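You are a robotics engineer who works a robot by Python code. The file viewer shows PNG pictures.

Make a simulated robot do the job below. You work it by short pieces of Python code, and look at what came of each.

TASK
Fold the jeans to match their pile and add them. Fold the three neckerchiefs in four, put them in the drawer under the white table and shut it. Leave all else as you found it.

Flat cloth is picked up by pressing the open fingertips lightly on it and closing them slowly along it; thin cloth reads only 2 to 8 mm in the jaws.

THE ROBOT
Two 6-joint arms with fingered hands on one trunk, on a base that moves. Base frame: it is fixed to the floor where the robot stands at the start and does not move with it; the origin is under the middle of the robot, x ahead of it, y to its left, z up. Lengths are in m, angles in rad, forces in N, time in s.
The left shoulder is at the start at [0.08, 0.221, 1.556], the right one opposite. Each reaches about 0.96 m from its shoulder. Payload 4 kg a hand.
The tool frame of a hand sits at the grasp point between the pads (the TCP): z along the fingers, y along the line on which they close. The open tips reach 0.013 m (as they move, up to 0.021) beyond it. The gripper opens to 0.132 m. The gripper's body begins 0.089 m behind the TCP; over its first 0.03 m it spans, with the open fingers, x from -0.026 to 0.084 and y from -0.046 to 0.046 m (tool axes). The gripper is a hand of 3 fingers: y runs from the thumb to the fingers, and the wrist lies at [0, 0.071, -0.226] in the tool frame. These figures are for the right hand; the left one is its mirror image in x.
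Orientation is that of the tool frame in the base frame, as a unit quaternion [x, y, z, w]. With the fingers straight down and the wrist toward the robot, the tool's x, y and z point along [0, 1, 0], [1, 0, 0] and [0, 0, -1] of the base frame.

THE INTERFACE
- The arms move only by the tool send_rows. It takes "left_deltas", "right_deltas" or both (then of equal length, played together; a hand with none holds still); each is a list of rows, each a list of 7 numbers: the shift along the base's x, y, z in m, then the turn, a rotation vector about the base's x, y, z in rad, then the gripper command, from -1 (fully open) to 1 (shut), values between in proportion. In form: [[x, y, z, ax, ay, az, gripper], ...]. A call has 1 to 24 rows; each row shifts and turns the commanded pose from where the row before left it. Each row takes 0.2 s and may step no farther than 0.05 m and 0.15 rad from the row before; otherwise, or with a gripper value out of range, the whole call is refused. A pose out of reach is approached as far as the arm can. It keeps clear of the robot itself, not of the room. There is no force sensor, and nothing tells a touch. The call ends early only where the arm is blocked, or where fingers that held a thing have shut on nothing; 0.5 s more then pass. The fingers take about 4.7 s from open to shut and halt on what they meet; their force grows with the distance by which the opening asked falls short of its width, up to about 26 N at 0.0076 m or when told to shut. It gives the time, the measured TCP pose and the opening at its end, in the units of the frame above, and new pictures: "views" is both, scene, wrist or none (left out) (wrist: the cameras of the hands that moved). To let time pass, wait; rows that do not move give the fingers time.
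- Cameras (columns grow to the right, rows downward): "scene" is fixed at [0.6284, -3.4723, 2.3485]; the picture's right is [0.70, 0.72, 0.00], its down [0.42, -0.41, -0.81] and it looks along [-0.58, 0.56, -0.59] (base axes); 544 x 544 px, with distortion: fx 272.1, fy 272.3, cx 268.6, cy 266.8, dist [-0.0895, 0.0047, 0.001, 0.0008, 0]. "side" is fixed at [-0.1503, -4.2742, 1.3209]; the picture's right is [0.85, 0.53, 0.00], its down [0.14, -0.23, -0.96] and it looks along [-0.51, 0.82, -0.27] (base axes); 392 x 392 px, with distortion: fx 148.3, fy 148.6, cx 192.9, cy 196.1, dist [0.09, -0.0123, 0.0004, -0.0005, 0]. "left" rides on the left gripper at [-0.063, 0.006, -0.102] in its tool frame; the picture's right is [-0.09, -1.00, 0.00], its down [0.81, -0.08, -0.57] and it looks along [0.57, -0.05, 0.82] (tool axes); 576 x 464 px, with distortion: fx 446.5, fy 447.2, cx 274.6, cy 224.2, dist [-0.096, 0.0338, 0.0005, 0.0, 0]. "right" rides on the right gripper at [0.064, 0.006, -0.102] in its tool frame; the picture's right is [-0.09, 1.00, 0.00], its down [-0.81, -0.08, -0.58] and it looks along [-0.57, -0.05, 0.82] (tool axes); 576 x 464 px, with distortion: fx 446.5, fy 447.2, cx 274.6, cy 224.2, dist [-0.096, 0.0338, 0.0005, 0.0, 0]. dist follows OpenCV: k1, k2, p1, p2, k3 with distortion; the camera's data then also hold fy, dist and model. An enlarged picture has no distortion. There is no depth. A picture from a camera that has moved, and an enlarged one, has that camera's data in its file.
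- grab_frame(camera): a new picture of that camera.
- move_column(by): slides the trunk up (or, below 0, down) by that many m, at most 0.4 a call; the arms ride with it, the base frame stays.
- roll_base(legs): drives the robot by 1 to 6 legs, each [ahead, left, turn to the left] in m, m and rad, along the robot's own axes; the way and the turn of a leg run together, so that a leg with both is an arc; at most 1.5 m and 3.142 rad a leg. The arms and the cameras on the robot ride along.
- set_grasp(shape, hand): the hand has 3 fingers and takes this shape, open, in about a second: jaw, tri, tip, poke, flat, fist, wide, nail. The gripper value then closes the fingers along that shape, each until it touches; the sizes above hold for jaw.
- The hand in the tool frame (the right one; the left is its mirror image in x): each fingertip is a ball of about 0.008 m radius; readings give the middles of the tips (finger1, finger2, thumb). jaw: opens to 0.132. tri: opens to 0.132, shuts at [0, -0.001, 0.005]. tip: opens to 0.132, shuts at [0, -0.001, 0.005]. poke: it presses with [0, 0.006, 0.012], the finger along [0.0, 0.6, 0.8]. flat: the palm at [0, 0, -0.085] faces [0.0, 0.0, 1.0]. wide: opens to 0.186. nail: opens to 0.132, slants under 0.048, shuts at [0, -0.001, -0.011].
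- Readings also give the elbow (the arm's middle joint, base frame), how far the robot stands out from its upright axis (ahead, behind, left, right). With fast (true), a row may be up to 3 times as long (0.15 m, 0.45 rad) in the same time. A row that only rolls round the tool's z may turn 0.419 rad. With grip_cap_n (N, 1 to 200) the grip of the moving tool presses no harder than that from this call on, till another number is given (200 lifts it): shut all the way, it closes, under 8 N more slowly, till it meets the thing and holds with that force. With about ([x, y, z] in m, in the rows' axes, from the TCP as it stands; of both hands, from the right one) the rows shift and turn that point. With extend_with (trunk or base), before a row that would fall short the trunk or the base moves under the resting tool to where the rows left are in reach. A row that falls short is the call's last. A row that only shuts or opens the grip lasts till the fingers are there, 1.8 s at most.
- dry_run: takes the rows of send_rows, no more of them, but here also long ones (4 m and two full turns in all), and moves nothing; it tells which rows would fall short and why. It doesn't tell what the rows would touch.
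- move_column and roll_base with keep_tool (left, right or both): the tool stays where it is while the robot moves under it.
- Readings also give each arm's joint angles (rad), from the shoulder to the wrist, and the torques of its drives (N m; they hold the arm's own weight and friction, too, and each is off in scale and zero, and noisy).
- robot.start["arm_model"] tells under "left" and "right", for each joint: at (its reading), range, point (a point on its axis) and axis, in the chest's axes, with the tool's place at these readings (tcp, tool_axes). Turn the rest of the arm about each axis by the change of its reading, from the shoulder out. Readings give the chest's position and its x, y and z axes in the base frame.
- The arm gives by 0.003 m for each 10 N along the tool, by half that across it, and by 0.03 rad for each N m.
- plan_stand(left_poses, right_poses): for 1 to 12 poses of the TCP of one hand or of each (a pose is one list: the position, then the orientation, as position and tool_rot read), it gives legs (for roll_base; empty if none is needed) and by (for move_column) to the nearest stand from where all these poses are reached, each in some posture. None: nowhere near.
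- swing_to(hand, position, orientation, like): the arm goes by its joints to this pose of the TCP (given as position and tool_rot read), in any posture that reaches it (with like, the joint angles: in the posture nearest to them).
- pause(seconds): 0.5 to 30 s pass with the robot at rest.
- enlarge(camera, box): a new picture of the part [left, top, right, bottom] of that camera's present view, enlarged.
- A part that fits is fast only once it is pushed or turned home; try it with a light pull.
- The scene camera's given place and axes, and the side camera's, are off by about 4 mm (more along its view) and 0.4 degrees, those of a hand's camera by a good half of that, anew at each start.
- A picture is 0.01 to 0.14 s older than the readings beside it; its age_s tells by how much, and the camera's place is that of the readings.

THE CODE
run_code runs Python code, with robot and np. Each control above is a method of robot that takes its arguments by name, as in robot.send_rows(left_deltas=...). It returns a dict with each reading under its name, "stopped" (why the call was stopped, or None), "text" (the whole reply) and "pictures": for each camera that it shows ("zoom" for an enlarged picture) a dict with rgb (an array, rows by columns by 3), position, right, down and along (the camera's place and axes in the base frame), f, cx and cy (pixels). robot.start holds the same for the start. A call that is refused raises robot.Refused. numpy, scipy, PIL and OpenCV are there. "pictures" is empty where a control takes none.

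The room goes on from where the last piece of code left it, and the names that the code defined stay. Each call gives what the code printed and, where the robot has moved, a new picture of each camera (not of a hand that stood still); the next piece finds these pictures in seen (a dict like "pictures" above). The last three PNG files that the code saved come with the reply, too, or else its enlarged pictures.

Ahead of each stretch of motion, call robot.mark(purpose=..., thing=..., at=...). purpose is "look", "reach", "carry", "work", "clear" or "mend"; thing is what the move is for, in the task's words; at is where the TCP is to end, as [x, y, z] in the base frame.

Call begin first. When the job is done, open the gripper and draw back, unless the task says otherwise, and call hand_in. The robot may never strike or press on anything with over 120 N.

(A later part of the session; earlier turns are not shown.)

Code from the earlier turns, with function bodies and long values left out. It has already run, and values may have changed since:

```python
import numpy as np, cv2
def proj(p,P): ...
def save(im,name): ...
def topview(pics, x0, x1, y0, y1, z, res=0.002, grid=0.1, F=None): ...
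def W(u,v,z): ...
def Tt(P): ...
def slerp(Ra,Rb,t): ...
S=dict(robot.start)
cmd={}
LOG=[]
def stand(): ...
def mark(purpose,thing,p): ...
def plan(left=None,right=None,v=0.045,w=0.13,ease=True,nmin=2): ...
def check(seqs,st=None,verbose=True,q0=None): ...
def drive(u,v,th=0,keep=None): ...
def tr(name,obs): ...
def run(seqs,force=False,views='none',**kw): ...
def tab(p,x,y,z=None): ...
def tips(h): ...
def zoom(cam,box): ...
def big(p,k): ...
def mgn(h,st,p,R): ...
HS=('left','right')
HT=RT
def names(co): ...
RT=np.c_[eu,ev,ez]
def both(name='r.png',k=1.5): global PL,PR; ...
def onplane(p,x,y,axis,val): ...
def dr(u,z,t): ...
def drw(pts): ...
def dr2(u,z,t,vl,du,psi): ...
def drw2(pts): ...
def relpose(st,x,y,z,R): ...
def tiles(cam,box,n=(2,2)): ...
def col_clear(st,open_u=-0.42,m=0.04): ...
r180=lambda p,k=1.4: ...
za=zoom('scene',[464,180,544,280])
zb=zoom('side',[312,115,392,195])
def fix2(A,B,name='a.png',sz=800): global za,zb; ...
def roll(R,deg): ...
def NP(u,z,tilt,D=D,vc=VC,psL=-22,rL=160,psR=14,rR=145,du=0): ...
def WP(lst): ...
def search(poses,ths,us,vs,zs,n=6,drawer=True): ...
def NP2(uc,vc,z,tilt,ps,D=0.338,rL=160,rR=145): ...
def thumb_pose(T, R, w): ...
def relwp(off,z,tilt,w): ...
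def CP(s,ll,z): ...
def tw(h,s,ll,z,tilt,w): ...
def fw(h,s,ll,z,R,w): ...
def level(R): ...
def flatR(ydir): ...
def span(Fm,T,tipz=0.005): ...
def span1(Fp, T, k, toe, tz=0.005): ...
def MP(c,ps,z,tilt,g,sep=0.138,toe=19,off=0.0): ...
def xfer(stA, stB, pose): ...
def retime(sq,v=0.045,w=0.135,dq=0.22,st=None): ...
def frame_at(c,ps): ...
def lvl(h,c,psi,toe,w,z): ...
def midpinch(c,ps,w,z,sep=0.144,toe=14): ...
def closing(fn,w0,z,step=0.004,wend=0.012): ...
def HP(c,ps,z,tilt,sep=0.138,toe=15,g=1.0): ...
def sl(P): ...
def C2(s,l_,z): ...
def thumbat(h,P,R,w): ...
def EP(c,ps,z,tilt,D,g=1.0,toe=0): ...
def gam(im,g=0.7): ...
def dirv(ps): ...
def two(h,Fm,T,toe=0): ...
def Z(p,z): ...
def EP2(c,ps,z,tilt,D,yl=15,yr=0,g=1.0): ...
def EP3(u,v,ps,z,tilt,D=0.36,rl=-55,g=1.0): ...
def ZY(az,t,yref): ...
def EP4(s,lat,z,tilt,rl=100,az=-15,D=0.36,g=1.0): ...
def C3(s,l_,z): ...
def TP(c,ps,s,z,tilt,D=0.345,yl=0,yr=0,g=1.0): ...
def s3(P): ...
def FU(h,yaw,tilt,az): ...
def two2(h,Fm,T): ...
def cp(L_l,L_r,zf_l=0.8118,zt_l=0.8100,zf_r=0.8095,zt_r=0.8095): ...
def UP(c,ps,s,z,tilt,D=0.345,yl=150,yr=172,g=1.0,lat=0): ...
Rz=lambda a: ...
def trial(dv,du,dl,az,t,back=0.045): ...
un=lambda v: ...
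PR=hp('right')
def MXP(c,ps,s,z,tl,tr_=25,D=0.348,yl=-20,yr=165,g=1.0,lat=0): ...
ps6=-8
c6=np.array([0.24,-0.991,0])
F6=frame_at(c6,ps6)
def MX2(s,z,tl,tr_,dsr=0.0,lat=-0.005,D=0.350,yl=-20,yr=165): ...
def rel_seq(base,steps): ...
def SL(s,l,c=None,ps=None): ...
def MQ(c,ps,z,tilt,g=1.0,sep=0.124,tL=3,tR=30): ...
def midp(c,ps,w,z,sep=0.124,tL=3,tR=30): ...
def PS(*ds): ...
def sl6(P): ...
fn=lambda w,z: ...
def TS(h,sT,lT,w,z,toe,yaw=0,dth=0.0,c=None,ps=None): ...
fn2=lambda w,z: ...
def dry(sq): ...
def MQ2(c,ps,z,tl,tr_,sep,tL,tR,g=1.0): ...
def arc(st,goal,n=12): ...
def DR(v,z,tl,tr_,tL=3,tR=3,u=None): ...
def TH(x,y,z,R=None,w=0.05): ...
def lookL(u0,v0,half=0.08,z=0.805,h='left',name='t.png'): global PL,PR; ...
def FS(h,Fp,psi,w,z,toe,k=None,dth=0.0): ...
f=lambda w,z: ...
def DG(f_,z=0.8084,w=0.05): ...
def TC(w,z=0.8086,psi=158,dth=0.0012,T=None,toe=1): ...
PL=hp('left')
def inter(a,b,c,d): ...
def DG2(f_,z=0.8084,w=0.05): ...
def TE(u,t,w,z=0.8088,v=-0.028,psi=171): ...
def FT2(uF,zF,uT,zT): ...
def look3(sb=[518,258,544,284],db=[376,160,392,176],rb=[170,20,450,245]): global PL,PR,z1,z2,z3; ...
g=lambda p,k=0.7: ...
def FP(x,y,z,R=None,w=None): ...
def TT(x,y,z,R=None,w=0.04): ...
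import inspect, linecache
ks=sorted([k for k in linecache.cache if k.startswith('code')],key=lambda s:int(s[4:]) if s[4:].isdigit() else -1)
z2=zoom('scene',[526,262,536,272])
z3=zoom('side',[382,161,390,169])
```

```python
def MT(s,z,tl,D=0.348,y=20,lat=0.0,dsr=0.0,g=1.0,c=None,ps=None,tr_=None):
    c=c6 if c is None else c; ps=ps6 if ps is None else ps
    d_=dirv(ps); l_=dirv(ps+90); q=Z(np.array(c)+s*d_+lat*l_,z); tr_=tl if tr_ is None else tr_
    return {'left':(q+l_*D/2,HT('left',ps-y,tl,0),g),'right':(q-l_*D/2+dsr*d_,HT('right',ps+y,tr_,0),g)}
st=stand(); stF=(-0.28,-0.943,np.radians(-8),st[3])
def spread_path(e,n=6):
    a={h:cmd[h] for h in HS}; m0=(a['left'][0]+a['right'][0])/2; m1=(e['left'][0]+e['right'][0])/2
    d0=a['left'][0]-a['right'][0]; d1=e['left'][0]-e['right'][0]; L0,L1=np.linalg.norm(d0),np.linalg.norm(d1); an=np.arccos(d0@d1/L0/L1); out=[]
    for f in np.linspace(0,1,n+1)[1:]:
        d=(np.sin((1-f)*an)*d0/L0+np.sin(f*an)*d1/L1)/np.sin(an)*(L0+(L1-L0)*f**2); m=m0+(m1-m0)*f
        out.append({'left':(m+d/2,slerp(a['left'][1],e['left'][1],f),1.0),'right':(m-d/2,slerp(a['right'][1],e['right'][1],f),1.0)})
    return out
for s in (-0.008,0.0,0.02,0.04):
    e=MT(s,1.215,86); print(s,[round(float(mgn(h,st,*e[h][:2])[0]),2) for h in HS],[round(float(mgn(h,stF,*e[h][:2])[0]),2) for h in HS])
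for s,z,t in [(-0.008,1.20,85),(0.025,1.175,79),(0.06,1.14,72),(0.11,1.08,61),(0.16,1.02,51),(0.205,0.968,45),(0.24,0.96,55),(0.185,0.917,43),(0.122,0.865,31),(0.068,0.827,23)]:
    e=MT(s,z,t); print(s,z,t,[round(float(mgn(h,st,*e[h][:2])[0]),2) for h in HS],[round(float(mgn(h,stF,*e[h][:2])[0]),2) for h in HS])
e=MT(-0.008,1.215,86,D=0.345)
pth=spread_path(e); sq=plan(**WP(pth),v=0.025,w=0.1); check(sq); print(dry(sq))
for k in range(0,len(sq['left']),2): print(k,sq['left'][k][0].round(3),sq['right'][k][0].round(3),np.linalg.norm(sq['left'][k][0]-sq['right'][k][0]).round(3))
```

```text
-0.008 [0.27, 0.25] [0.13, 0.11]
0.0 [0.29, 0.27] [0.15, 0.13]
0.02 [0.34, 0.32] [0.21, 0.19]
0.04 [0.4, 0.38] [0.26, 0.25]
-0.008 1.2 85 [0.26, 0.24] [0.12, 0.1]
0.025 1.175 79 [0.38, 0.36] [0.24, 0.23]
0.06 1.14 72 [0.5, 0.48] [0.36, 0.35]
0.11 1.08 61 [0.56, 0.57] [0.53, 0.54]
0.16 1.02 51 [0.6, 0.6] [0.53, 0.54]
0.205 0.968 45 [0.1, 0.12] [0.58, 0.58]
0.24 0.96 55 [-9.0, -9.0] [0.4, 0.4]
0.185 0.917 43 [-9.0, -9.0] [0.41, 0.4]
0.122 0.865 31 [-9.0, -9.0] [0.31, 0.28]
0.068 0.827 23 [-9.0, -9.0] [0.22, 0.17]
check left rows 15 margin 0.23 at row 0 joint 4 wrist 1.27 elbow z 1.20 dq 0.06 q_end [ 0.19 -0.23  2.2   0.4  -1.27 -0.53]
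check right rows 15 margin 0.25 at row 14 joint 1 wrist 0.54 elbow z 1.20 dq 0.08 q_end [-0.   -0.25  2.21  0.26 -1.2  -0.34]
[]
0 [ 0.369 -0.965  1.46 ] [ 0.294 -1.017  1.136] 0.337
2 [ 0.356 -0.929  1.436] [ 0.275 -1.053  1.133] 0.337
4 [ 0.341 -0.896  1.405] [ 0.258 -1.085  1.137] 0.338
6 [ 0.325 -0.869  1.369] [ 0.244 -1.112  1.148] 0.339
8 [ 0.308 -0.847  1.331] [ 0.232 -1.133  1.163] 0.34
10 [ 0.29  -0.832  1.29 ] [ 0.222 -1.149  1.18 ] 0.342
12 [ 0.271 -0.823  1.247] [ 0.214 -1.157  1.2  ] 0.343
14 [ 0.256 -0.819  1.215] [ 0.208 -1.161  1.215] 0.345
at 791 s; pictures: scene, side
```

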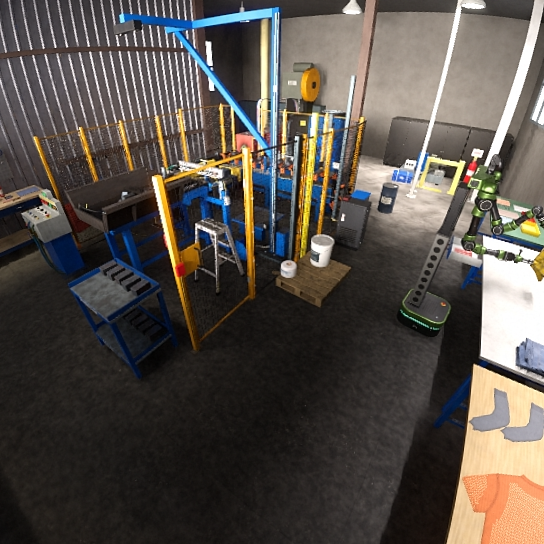

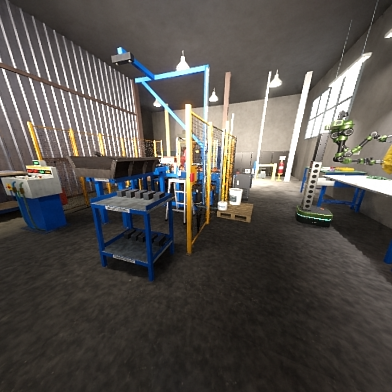

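```python
e0=MT(-0.004,1.212,86,D=0.345); e={h:xfer(stF,st,e0[h]) for h in HS}
pth=spread_path(e); sq=plan(**WP(pth),v=0.022,w=0.1); check(sq); print(dry(sq),len(sq['left']))
mark('work','yellow neckerchief: spread it by two corners',e['right'][0])
r=run({h:sq[h][:6] for h in HS},grip_cap_n=20)
print(S['left_grip_width'],S['right_grip_width'])
look3(sb=[505,250,544,289],db=[368,152,392,176],rb=[120,60,440,320])
```

```text
check left rows 18 margin 0.13 at row 17 joint 1 wrist 1.24 elbow z 1.20 dq 0.06 q_end [ 0.22 -0.37  2.29  0.42 -1.24 -0.57]
check right rows 18 margin 0.12 at row 17 joint 1 wrist 0.53 elbow z 1.20 dq 0.07 q_end [ 0.01 -0.38  2.3   0.28 -1.17 -0.37]
[] 18
0.004 0.0
at 795 s; pictures: scene, right, left, side, z2.png, z1.png
```

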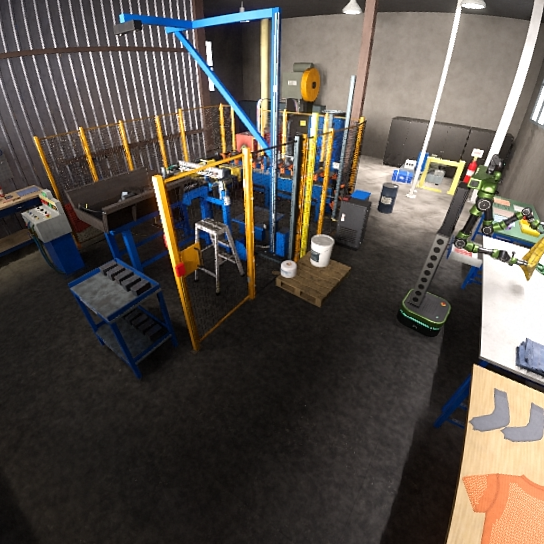

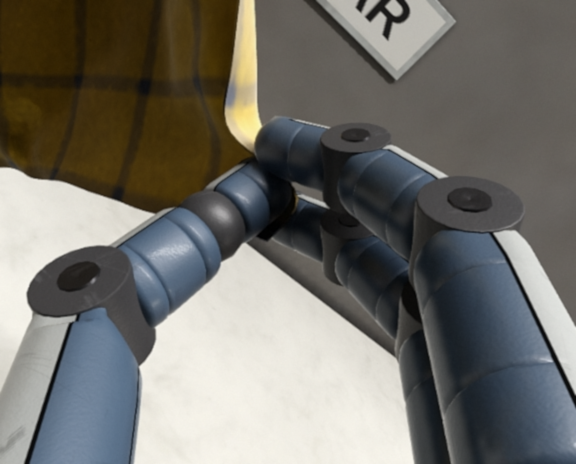

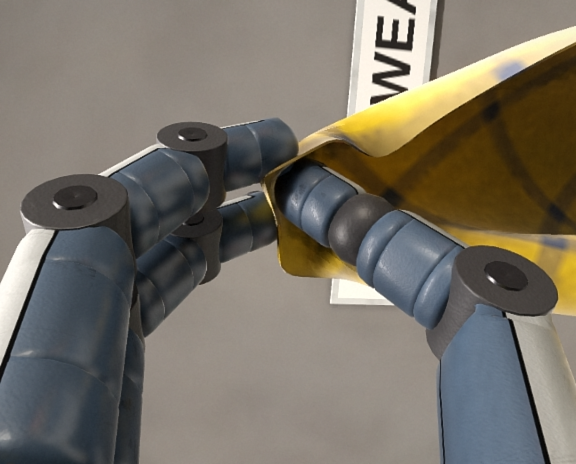

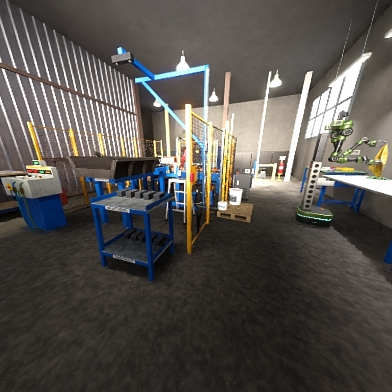

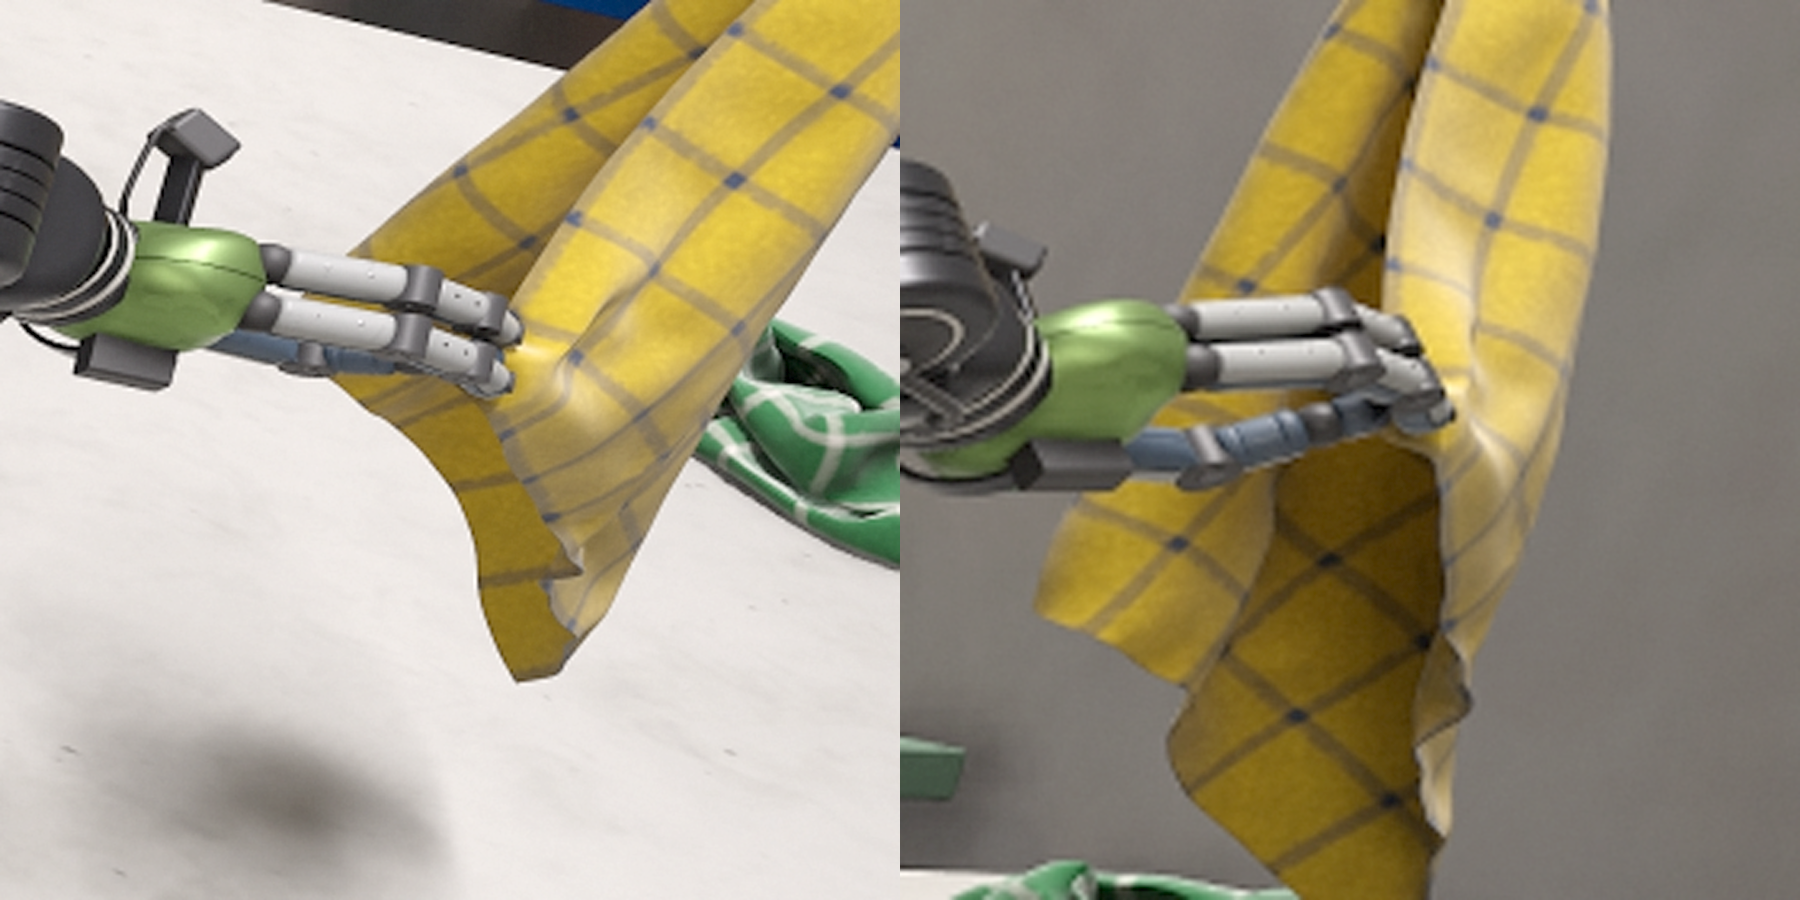

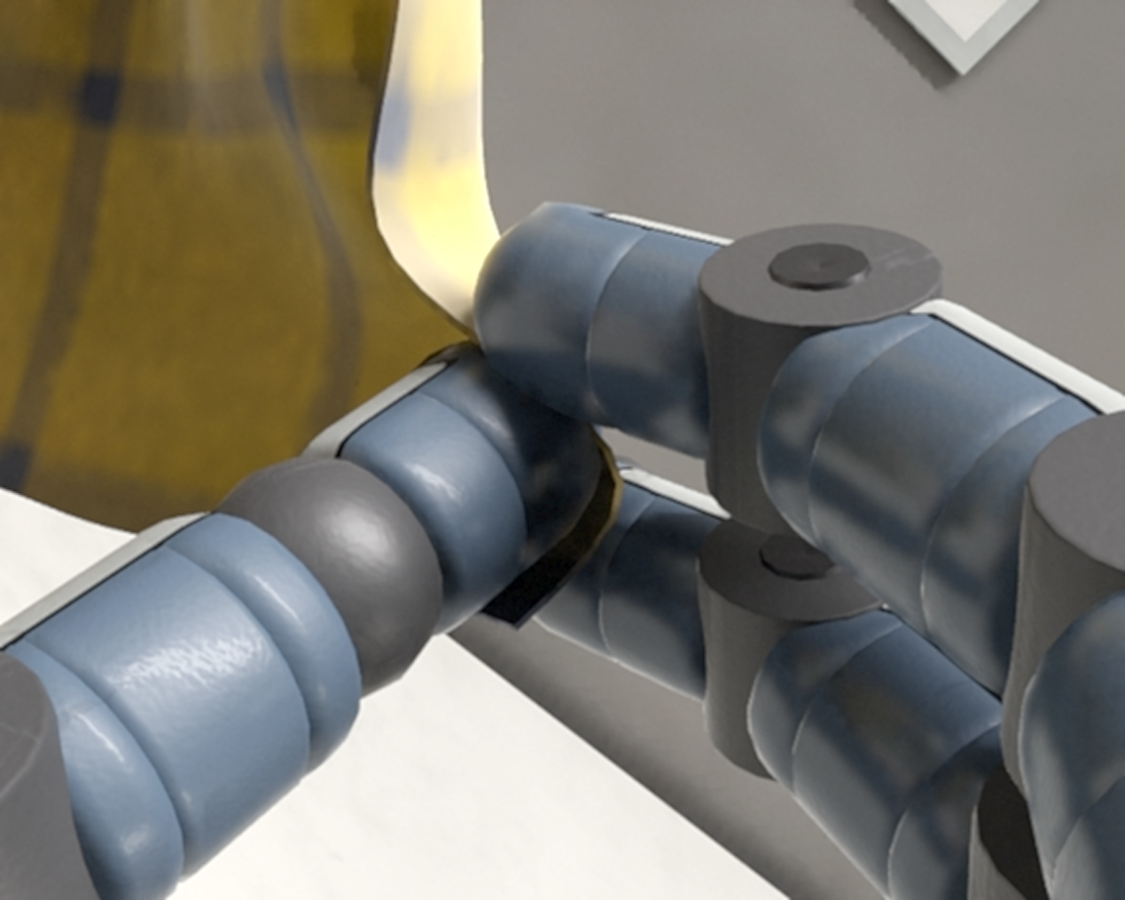

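```python
r=run({h:sq[h][6:] for h in HS},grip_cap_n=20)
r=drive(*stF[:3]); print(stand(),r.get('stopped'))
print(S['left_grip_width'],S['right_grip_width'],[sl6(cmd[h][0]) for h in HS])
fix2([494,235,544,305],[357,145,392,195],sz=900); both()
```

```text
(np.float64(-0.28008598738255874), np.float64(-0.9422301680969132), np.float64(-0.1412364627549462), 1.5778) None
0.004 0.0 [array([-0.0084,  0.1713]), array([-0.0082, -0.1743])]
at 803 s; pictures: scene, right, left, side, a.png, r.png
```

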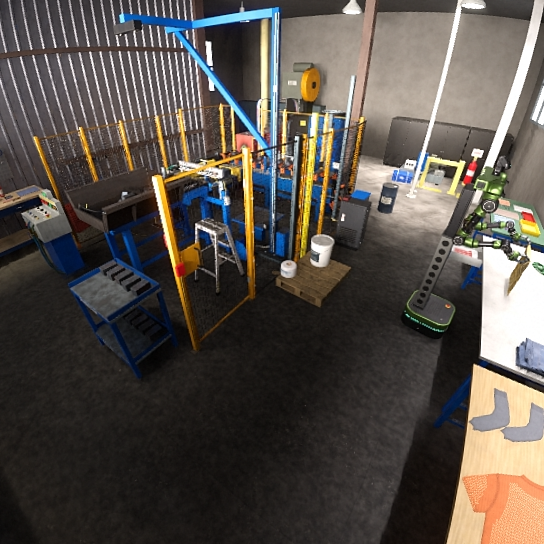

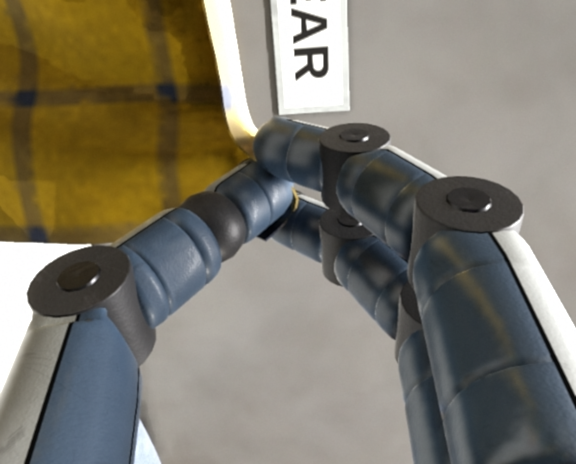

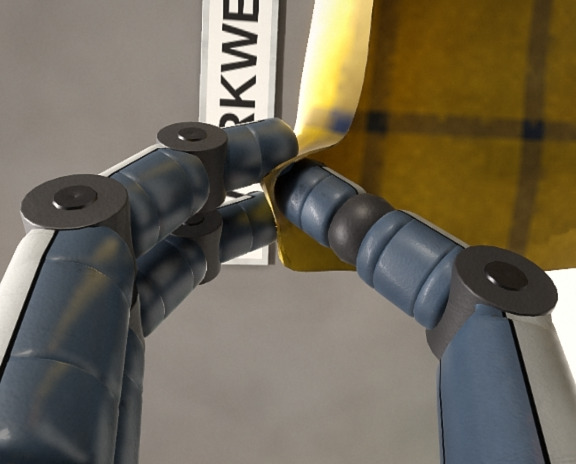

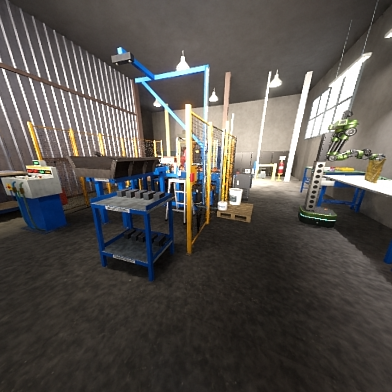

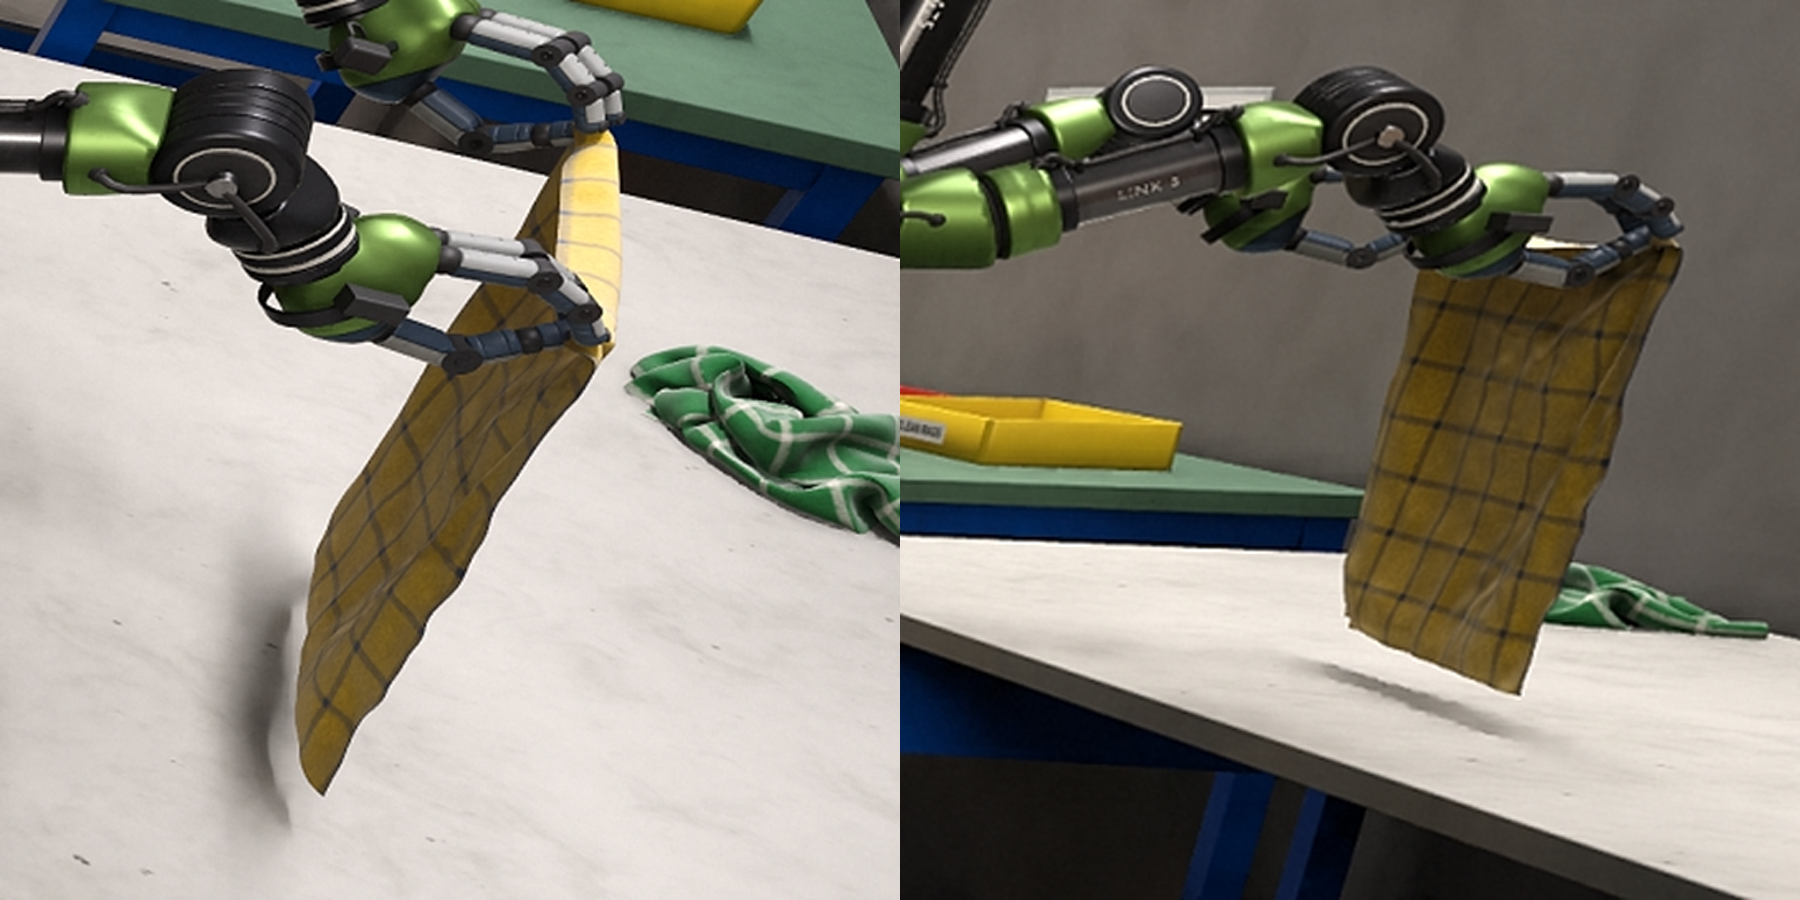

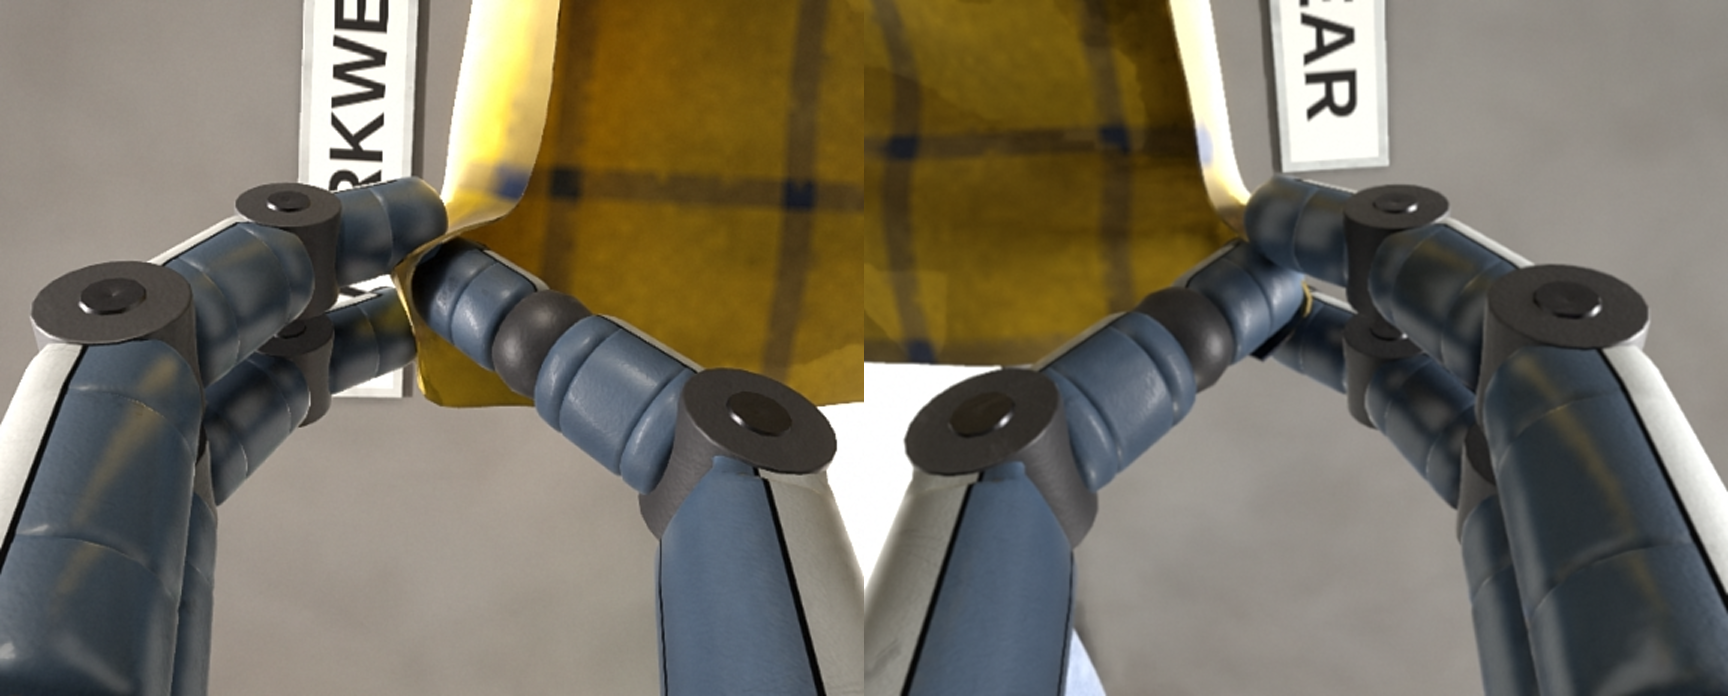

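```python
A=tr('BR',[(za,323,796),(zb,621,694)]); print(sl6(A))
for l in (0.17,0.185,0.2):
    # left bottom corner on the side ray at lateral l
    C0=Tt(zb['position']); d=tab(zb,450,629,1.0)-C0; t=(l-sl6(C0)[1])/(d[:2]@dirv(ps6+90)[:2]); P=C0+t*d; print(l,P.round(3),sl6(P),proj(za,W(*P)).round())
pth=[MT(0.008,1.185,82,D=0.347,lat=-0.001),MT(0.03,1.163,77,D=0.348),MT(0.062,1.132,71),MT(0.11,1.076,61),MT(0.16,1.018,51)]
sq=plan(**WP(pth),v=0.016,w=0.1); check(sq); print(dry(sq))
```

```text
BR [ 0.2532 -1.1364  0.8242] [0.0156, 0.0156]
[ 0.0333 -0.1422]
0.17 [ 0.273 -0.824  0.837] [0.0093 0.17  ] [314. 551.]
0.185 [ 0.28  -0.81   0.835] [0.0145 0.185 ] [323. 546.]
0.2 [ 0.287 -0.796  0.833] [0.0196 0.2   ] [331. 542.]
check left rows 18 margin 0.13 at row 0 joint 1 wrist 1.25 elbow z 1.20 dq 0.08 q_end [ 0.05  0.26  1.39  0.07 -1.47 -0.4 ]
check right rows 18 margin 0.12 at row 0 joint 1 wrist 1.17 elbow z 1.20 dq 0.08 q_end [-0.06  0.26  1.38  0.06 -1.46 -0.29]
[]
at 803 s; pictures: scene, side
```

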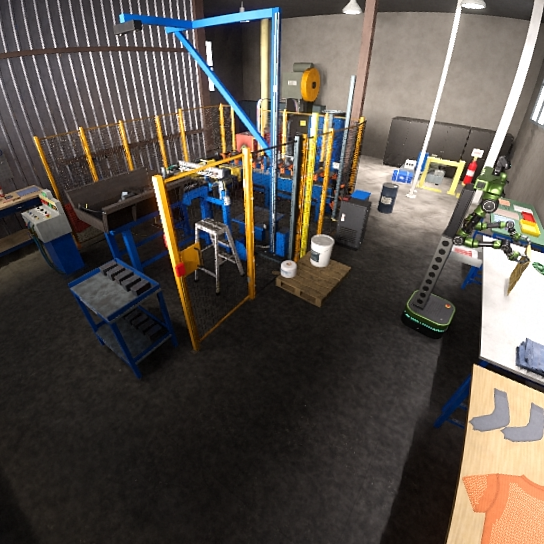

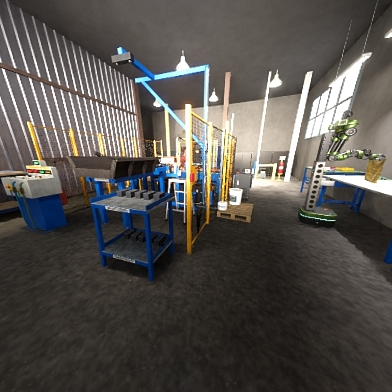

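```python
fix2([498,262,534,298],[366,164,390,188],sz=900)
```

```text
at 803 s; pictures: a.png
```

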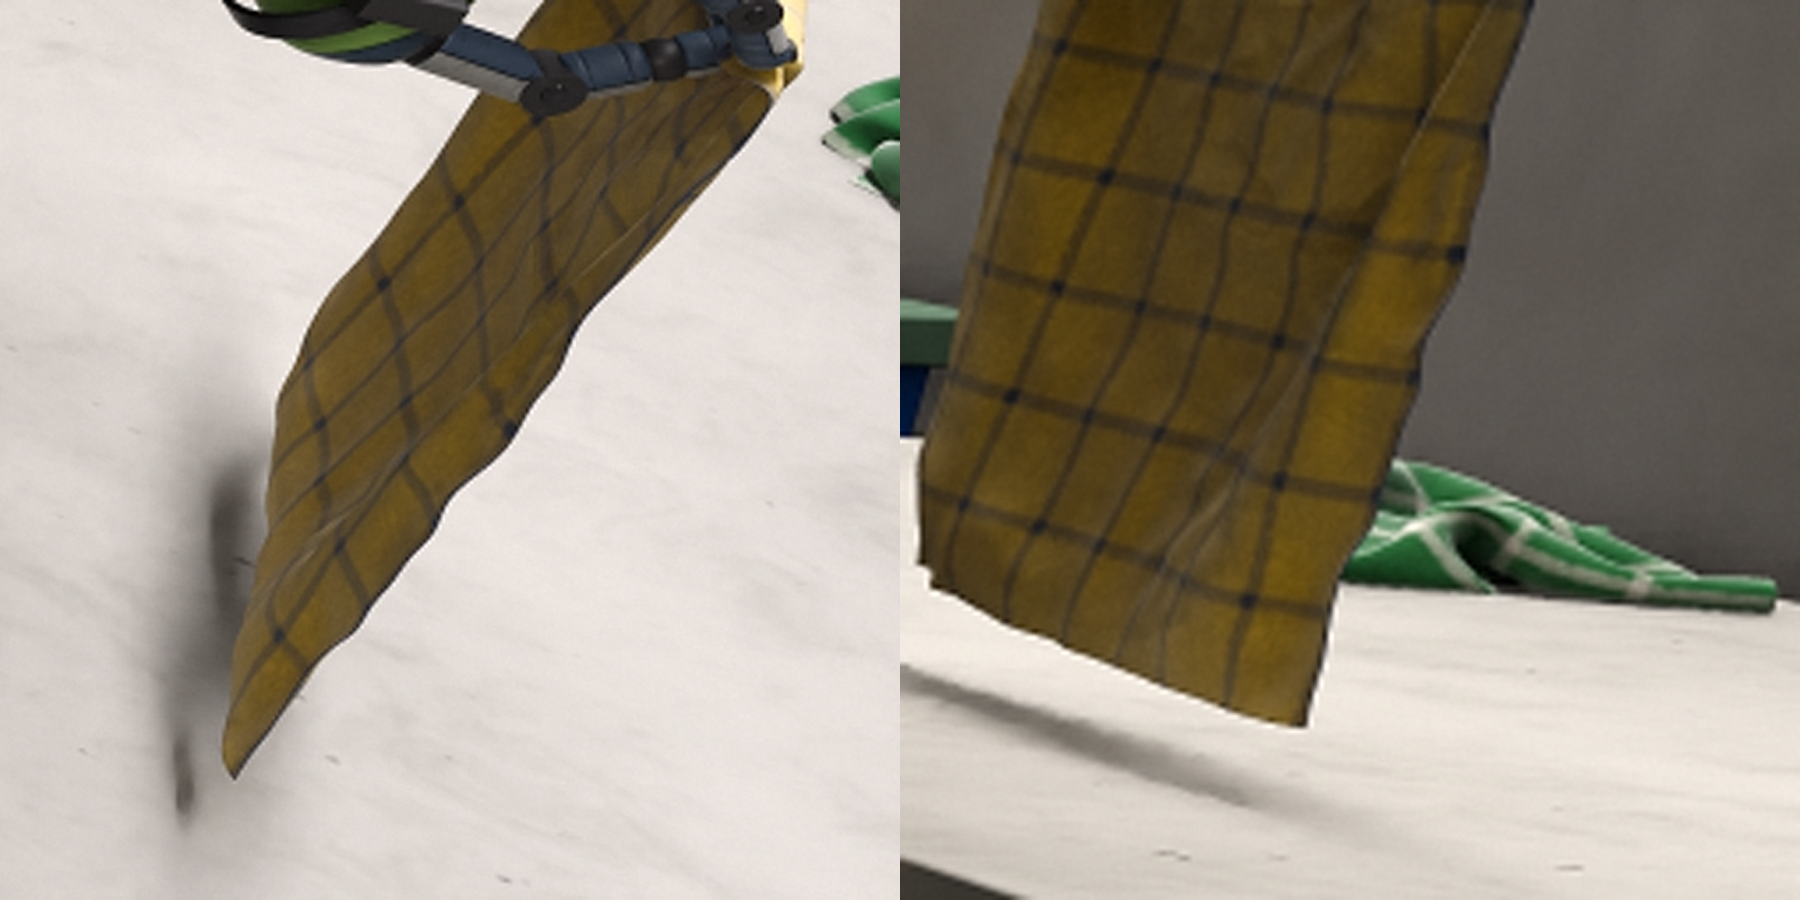

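```python
A=tr('BR',[(za,235,778),(zb,406,727)]); print(sl6(A))
A=tr('dot1',[(za,279,636),(zb,348,601)]); print(sl6(A))
A=tr('dot2',[(za,340,546),(zb,380,481)]); print(sl6(A))
A=tr('dot edge',[(za,510,430),(zb,516,377)]); print(sl6(A))
A=tr('dot edge',[(za,510,430),(zb,557,254)]); print(sl6(A))
A=tr('dotL',[(za,384,283),(zb,157,287)]); print(sl6(A))
A=tr('dotL',[(za,320,426),(zb,139,526)]); print(sl6(A))
```

```text
BR [ 0.2232 -1.1763  0.8372] [0.0012, 0.0012]
[ 0.0091 -0.1858]
dot1 [ 0.2217 -1.1239  0.8808] [0.001, 0.001]
[ 0.0003 -0.1342]
dot2 [ 0.2196 -1.1246  0.9314] [0.0011, 0.0011]
[-0.0016 -0.1351]
dot edge [ 0.2656 -1.0808  0.9765] [0.0112, 0.0112]
[ 0.0378 -0.0853]
dot edge [ 0.2259 -1.1735  1.0312] [0.0008, 0.0008]
[ 0.0114 -0.1827]
dotL [ 0.2124 -0.982   0.9904] [0.0073, 0.0073]
[-0.0286  0.005 ]
dotL [ 0.2468 -0.9335  0.884 ] [0.001, 0.001]
[-0.0012  0.0579]
at 803 s; pictures: none, as the robot has not moved
```

```python
pth=[MT(0.002,1.195,84,D=0.346,lat=-0.001),MT(0.025,1.172,79,D=0.348),MT(0.06,1.138,72),MT(0.11,1.08,61),MT(0.16,1.022,51)]
sq=plan(**WP(pth),v=0.016,w=0.1); check(sq)
mark('work','yellow neckerchief: lay the lower half on the table',Z(c6+0.24*dirv(ps6),0.96))
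r=run(sq,grip_cap_n=20)
print(S['left_grip_width'],S['right_grip_width'])
fix2([494,255,544,315],[352,155,392,195],sz=900); both()
save(topview([za,PL,PR],-0.04,0.28,-0.26,0.26,0.805,res=0.0005,grid=0.05,F=F6),'t.png')
```

```text
check left rows 18 margin 0.13 at row 0 joint 1 wrist 1.24 elbow z 1.20 dq 0.08 q_end [ 0.05  0.26  1.4   0.07 -1.48 -0.4 ]
check right rows 18 margin 0.12 at row 0 joint 1 wrist 1.17 elbow z 1.20 dq 0.08 q_end [-0.06  0.26  1.39  0.06 -1.48 -0.29]
0.0042 0.0
at 808 s; pictures: scene, right, left, side, a.png, r.png, t.png
```

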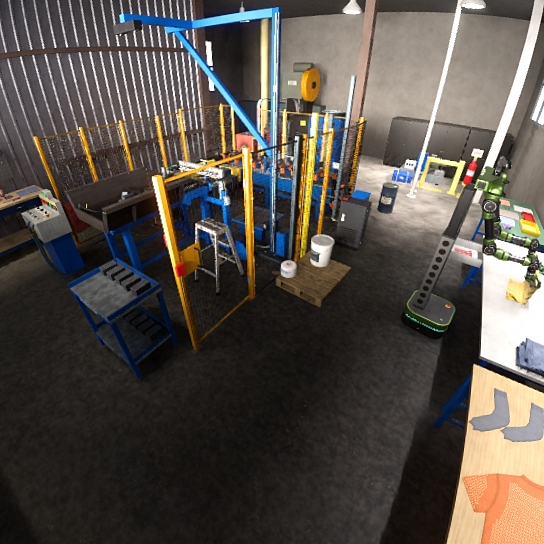

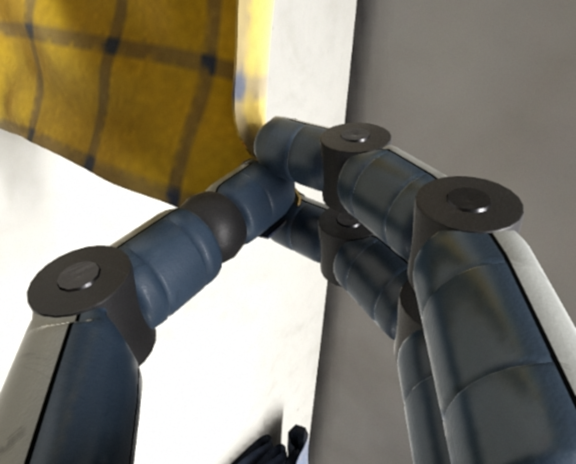

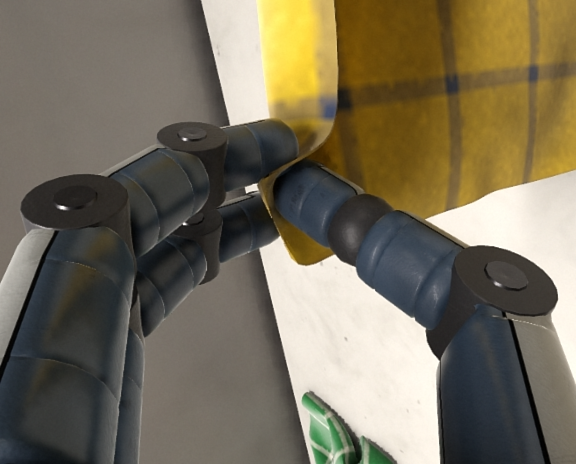

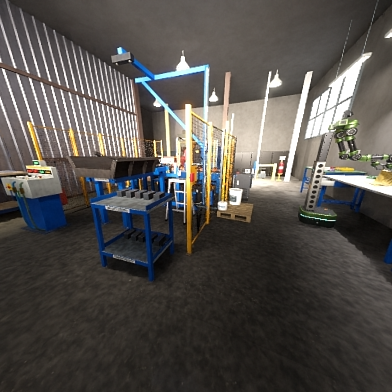

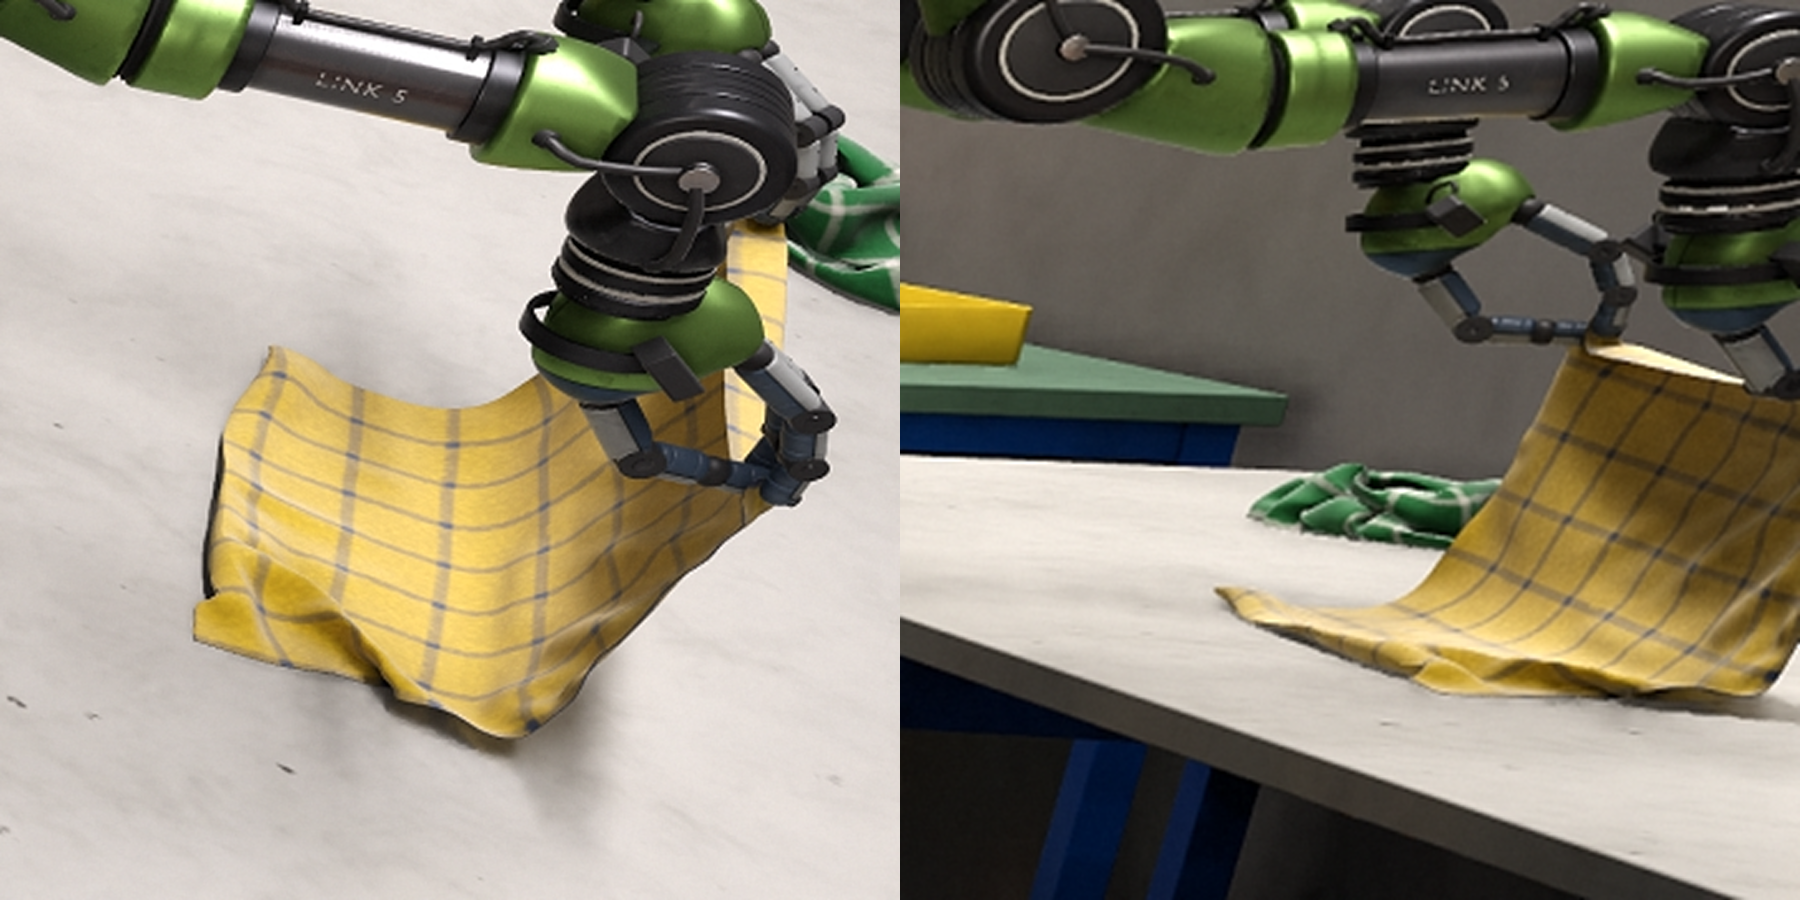

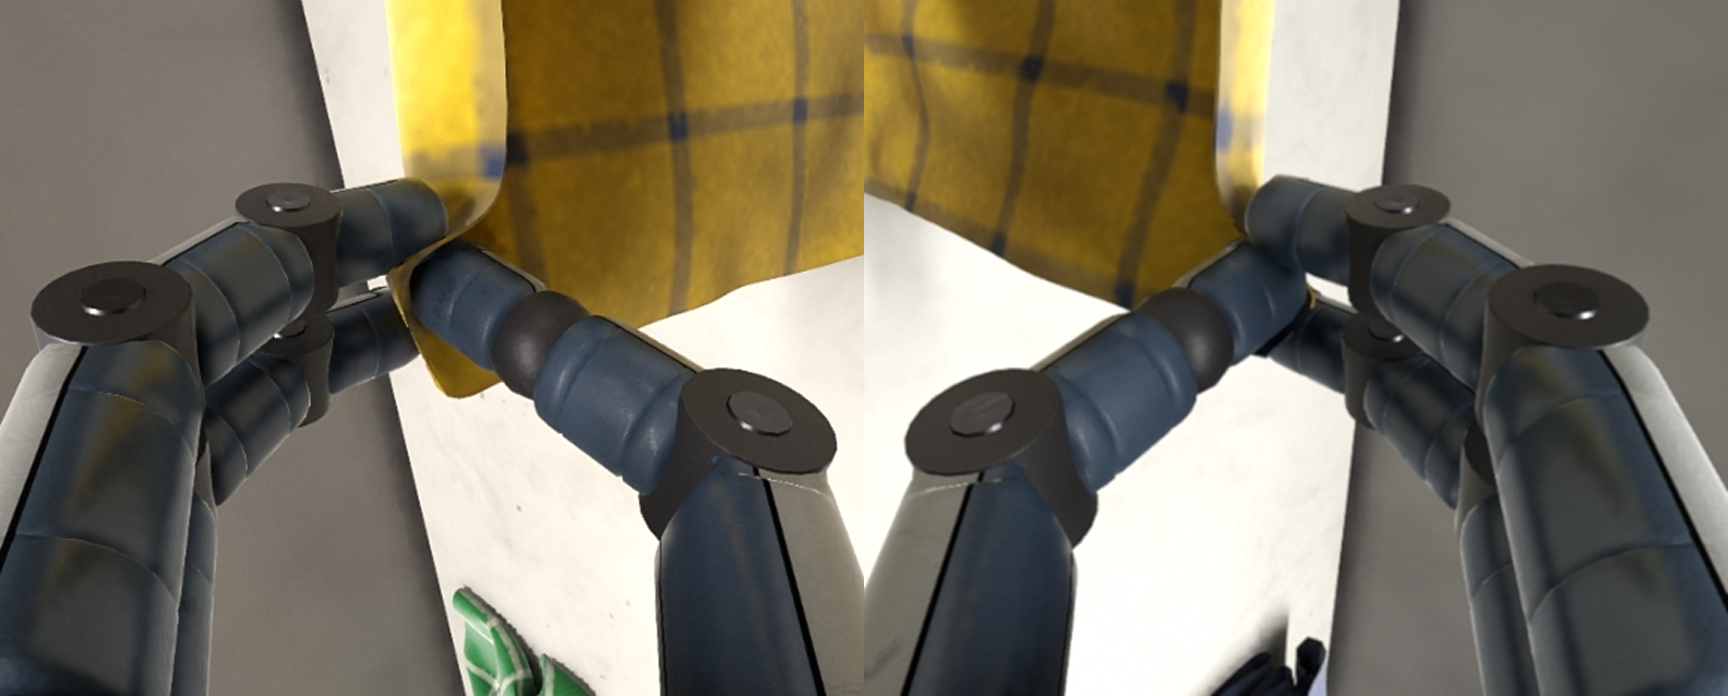

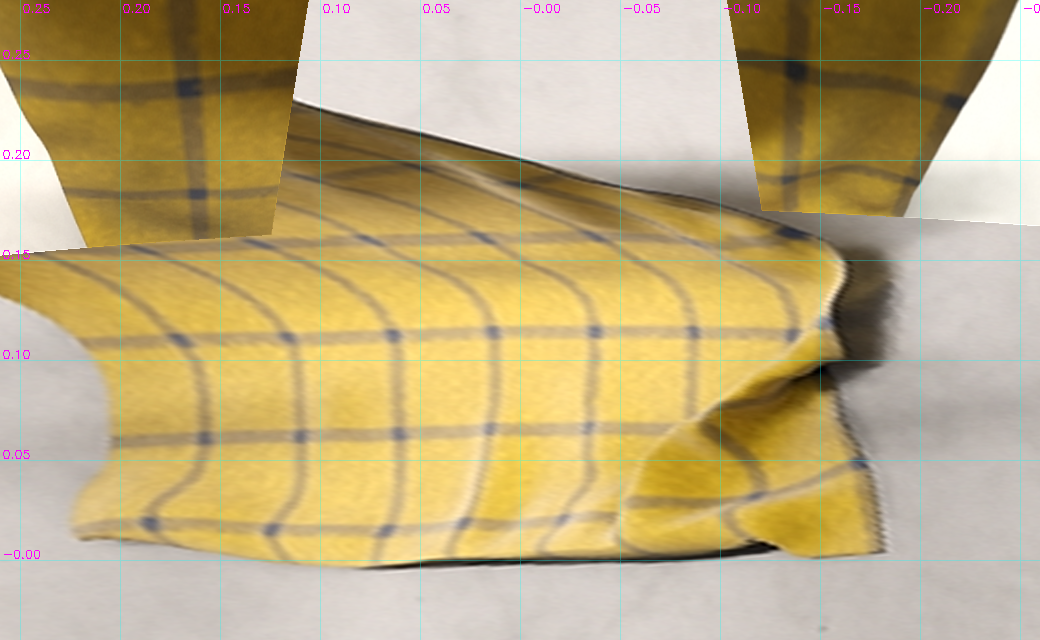

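```python
pth=[MT(0.20,1.028,55),MT(0.232,1.03,58)]
sq=plan(**WP(pth),v=0.014,w=0.1); check(sq)
r=run(sq,grip_cap_n=20)
print(S['left_grip_width'],S['right_grip_width'])
fix2([498,268,538,308],[362,168,392,192],sz=900); both()
save(topview([za],-0.04,0.28,-0.26,0.26,0.805,res=0.0005,grid=0.05,F=F6),'t.png')
```

```text
check left rows 7 margin 0.54 at row 0 joint 4 wrist 1.27 elbow z 1.23 dq 0.05 q_end [ 0.06  0.42  1.14  0.13 -1.27 -0.43]
check right rows 7 margin 0.55 at row 0 joint 4 wrist 1.26 elbow z 1.23 dq 0.05 q_end [-0.04  0.42  1.14  0.1  -1.26 -0.33]
0.0042 0.0
at 810 s; pictures: scene, right, left, side, a.png, r.png, t.png
```

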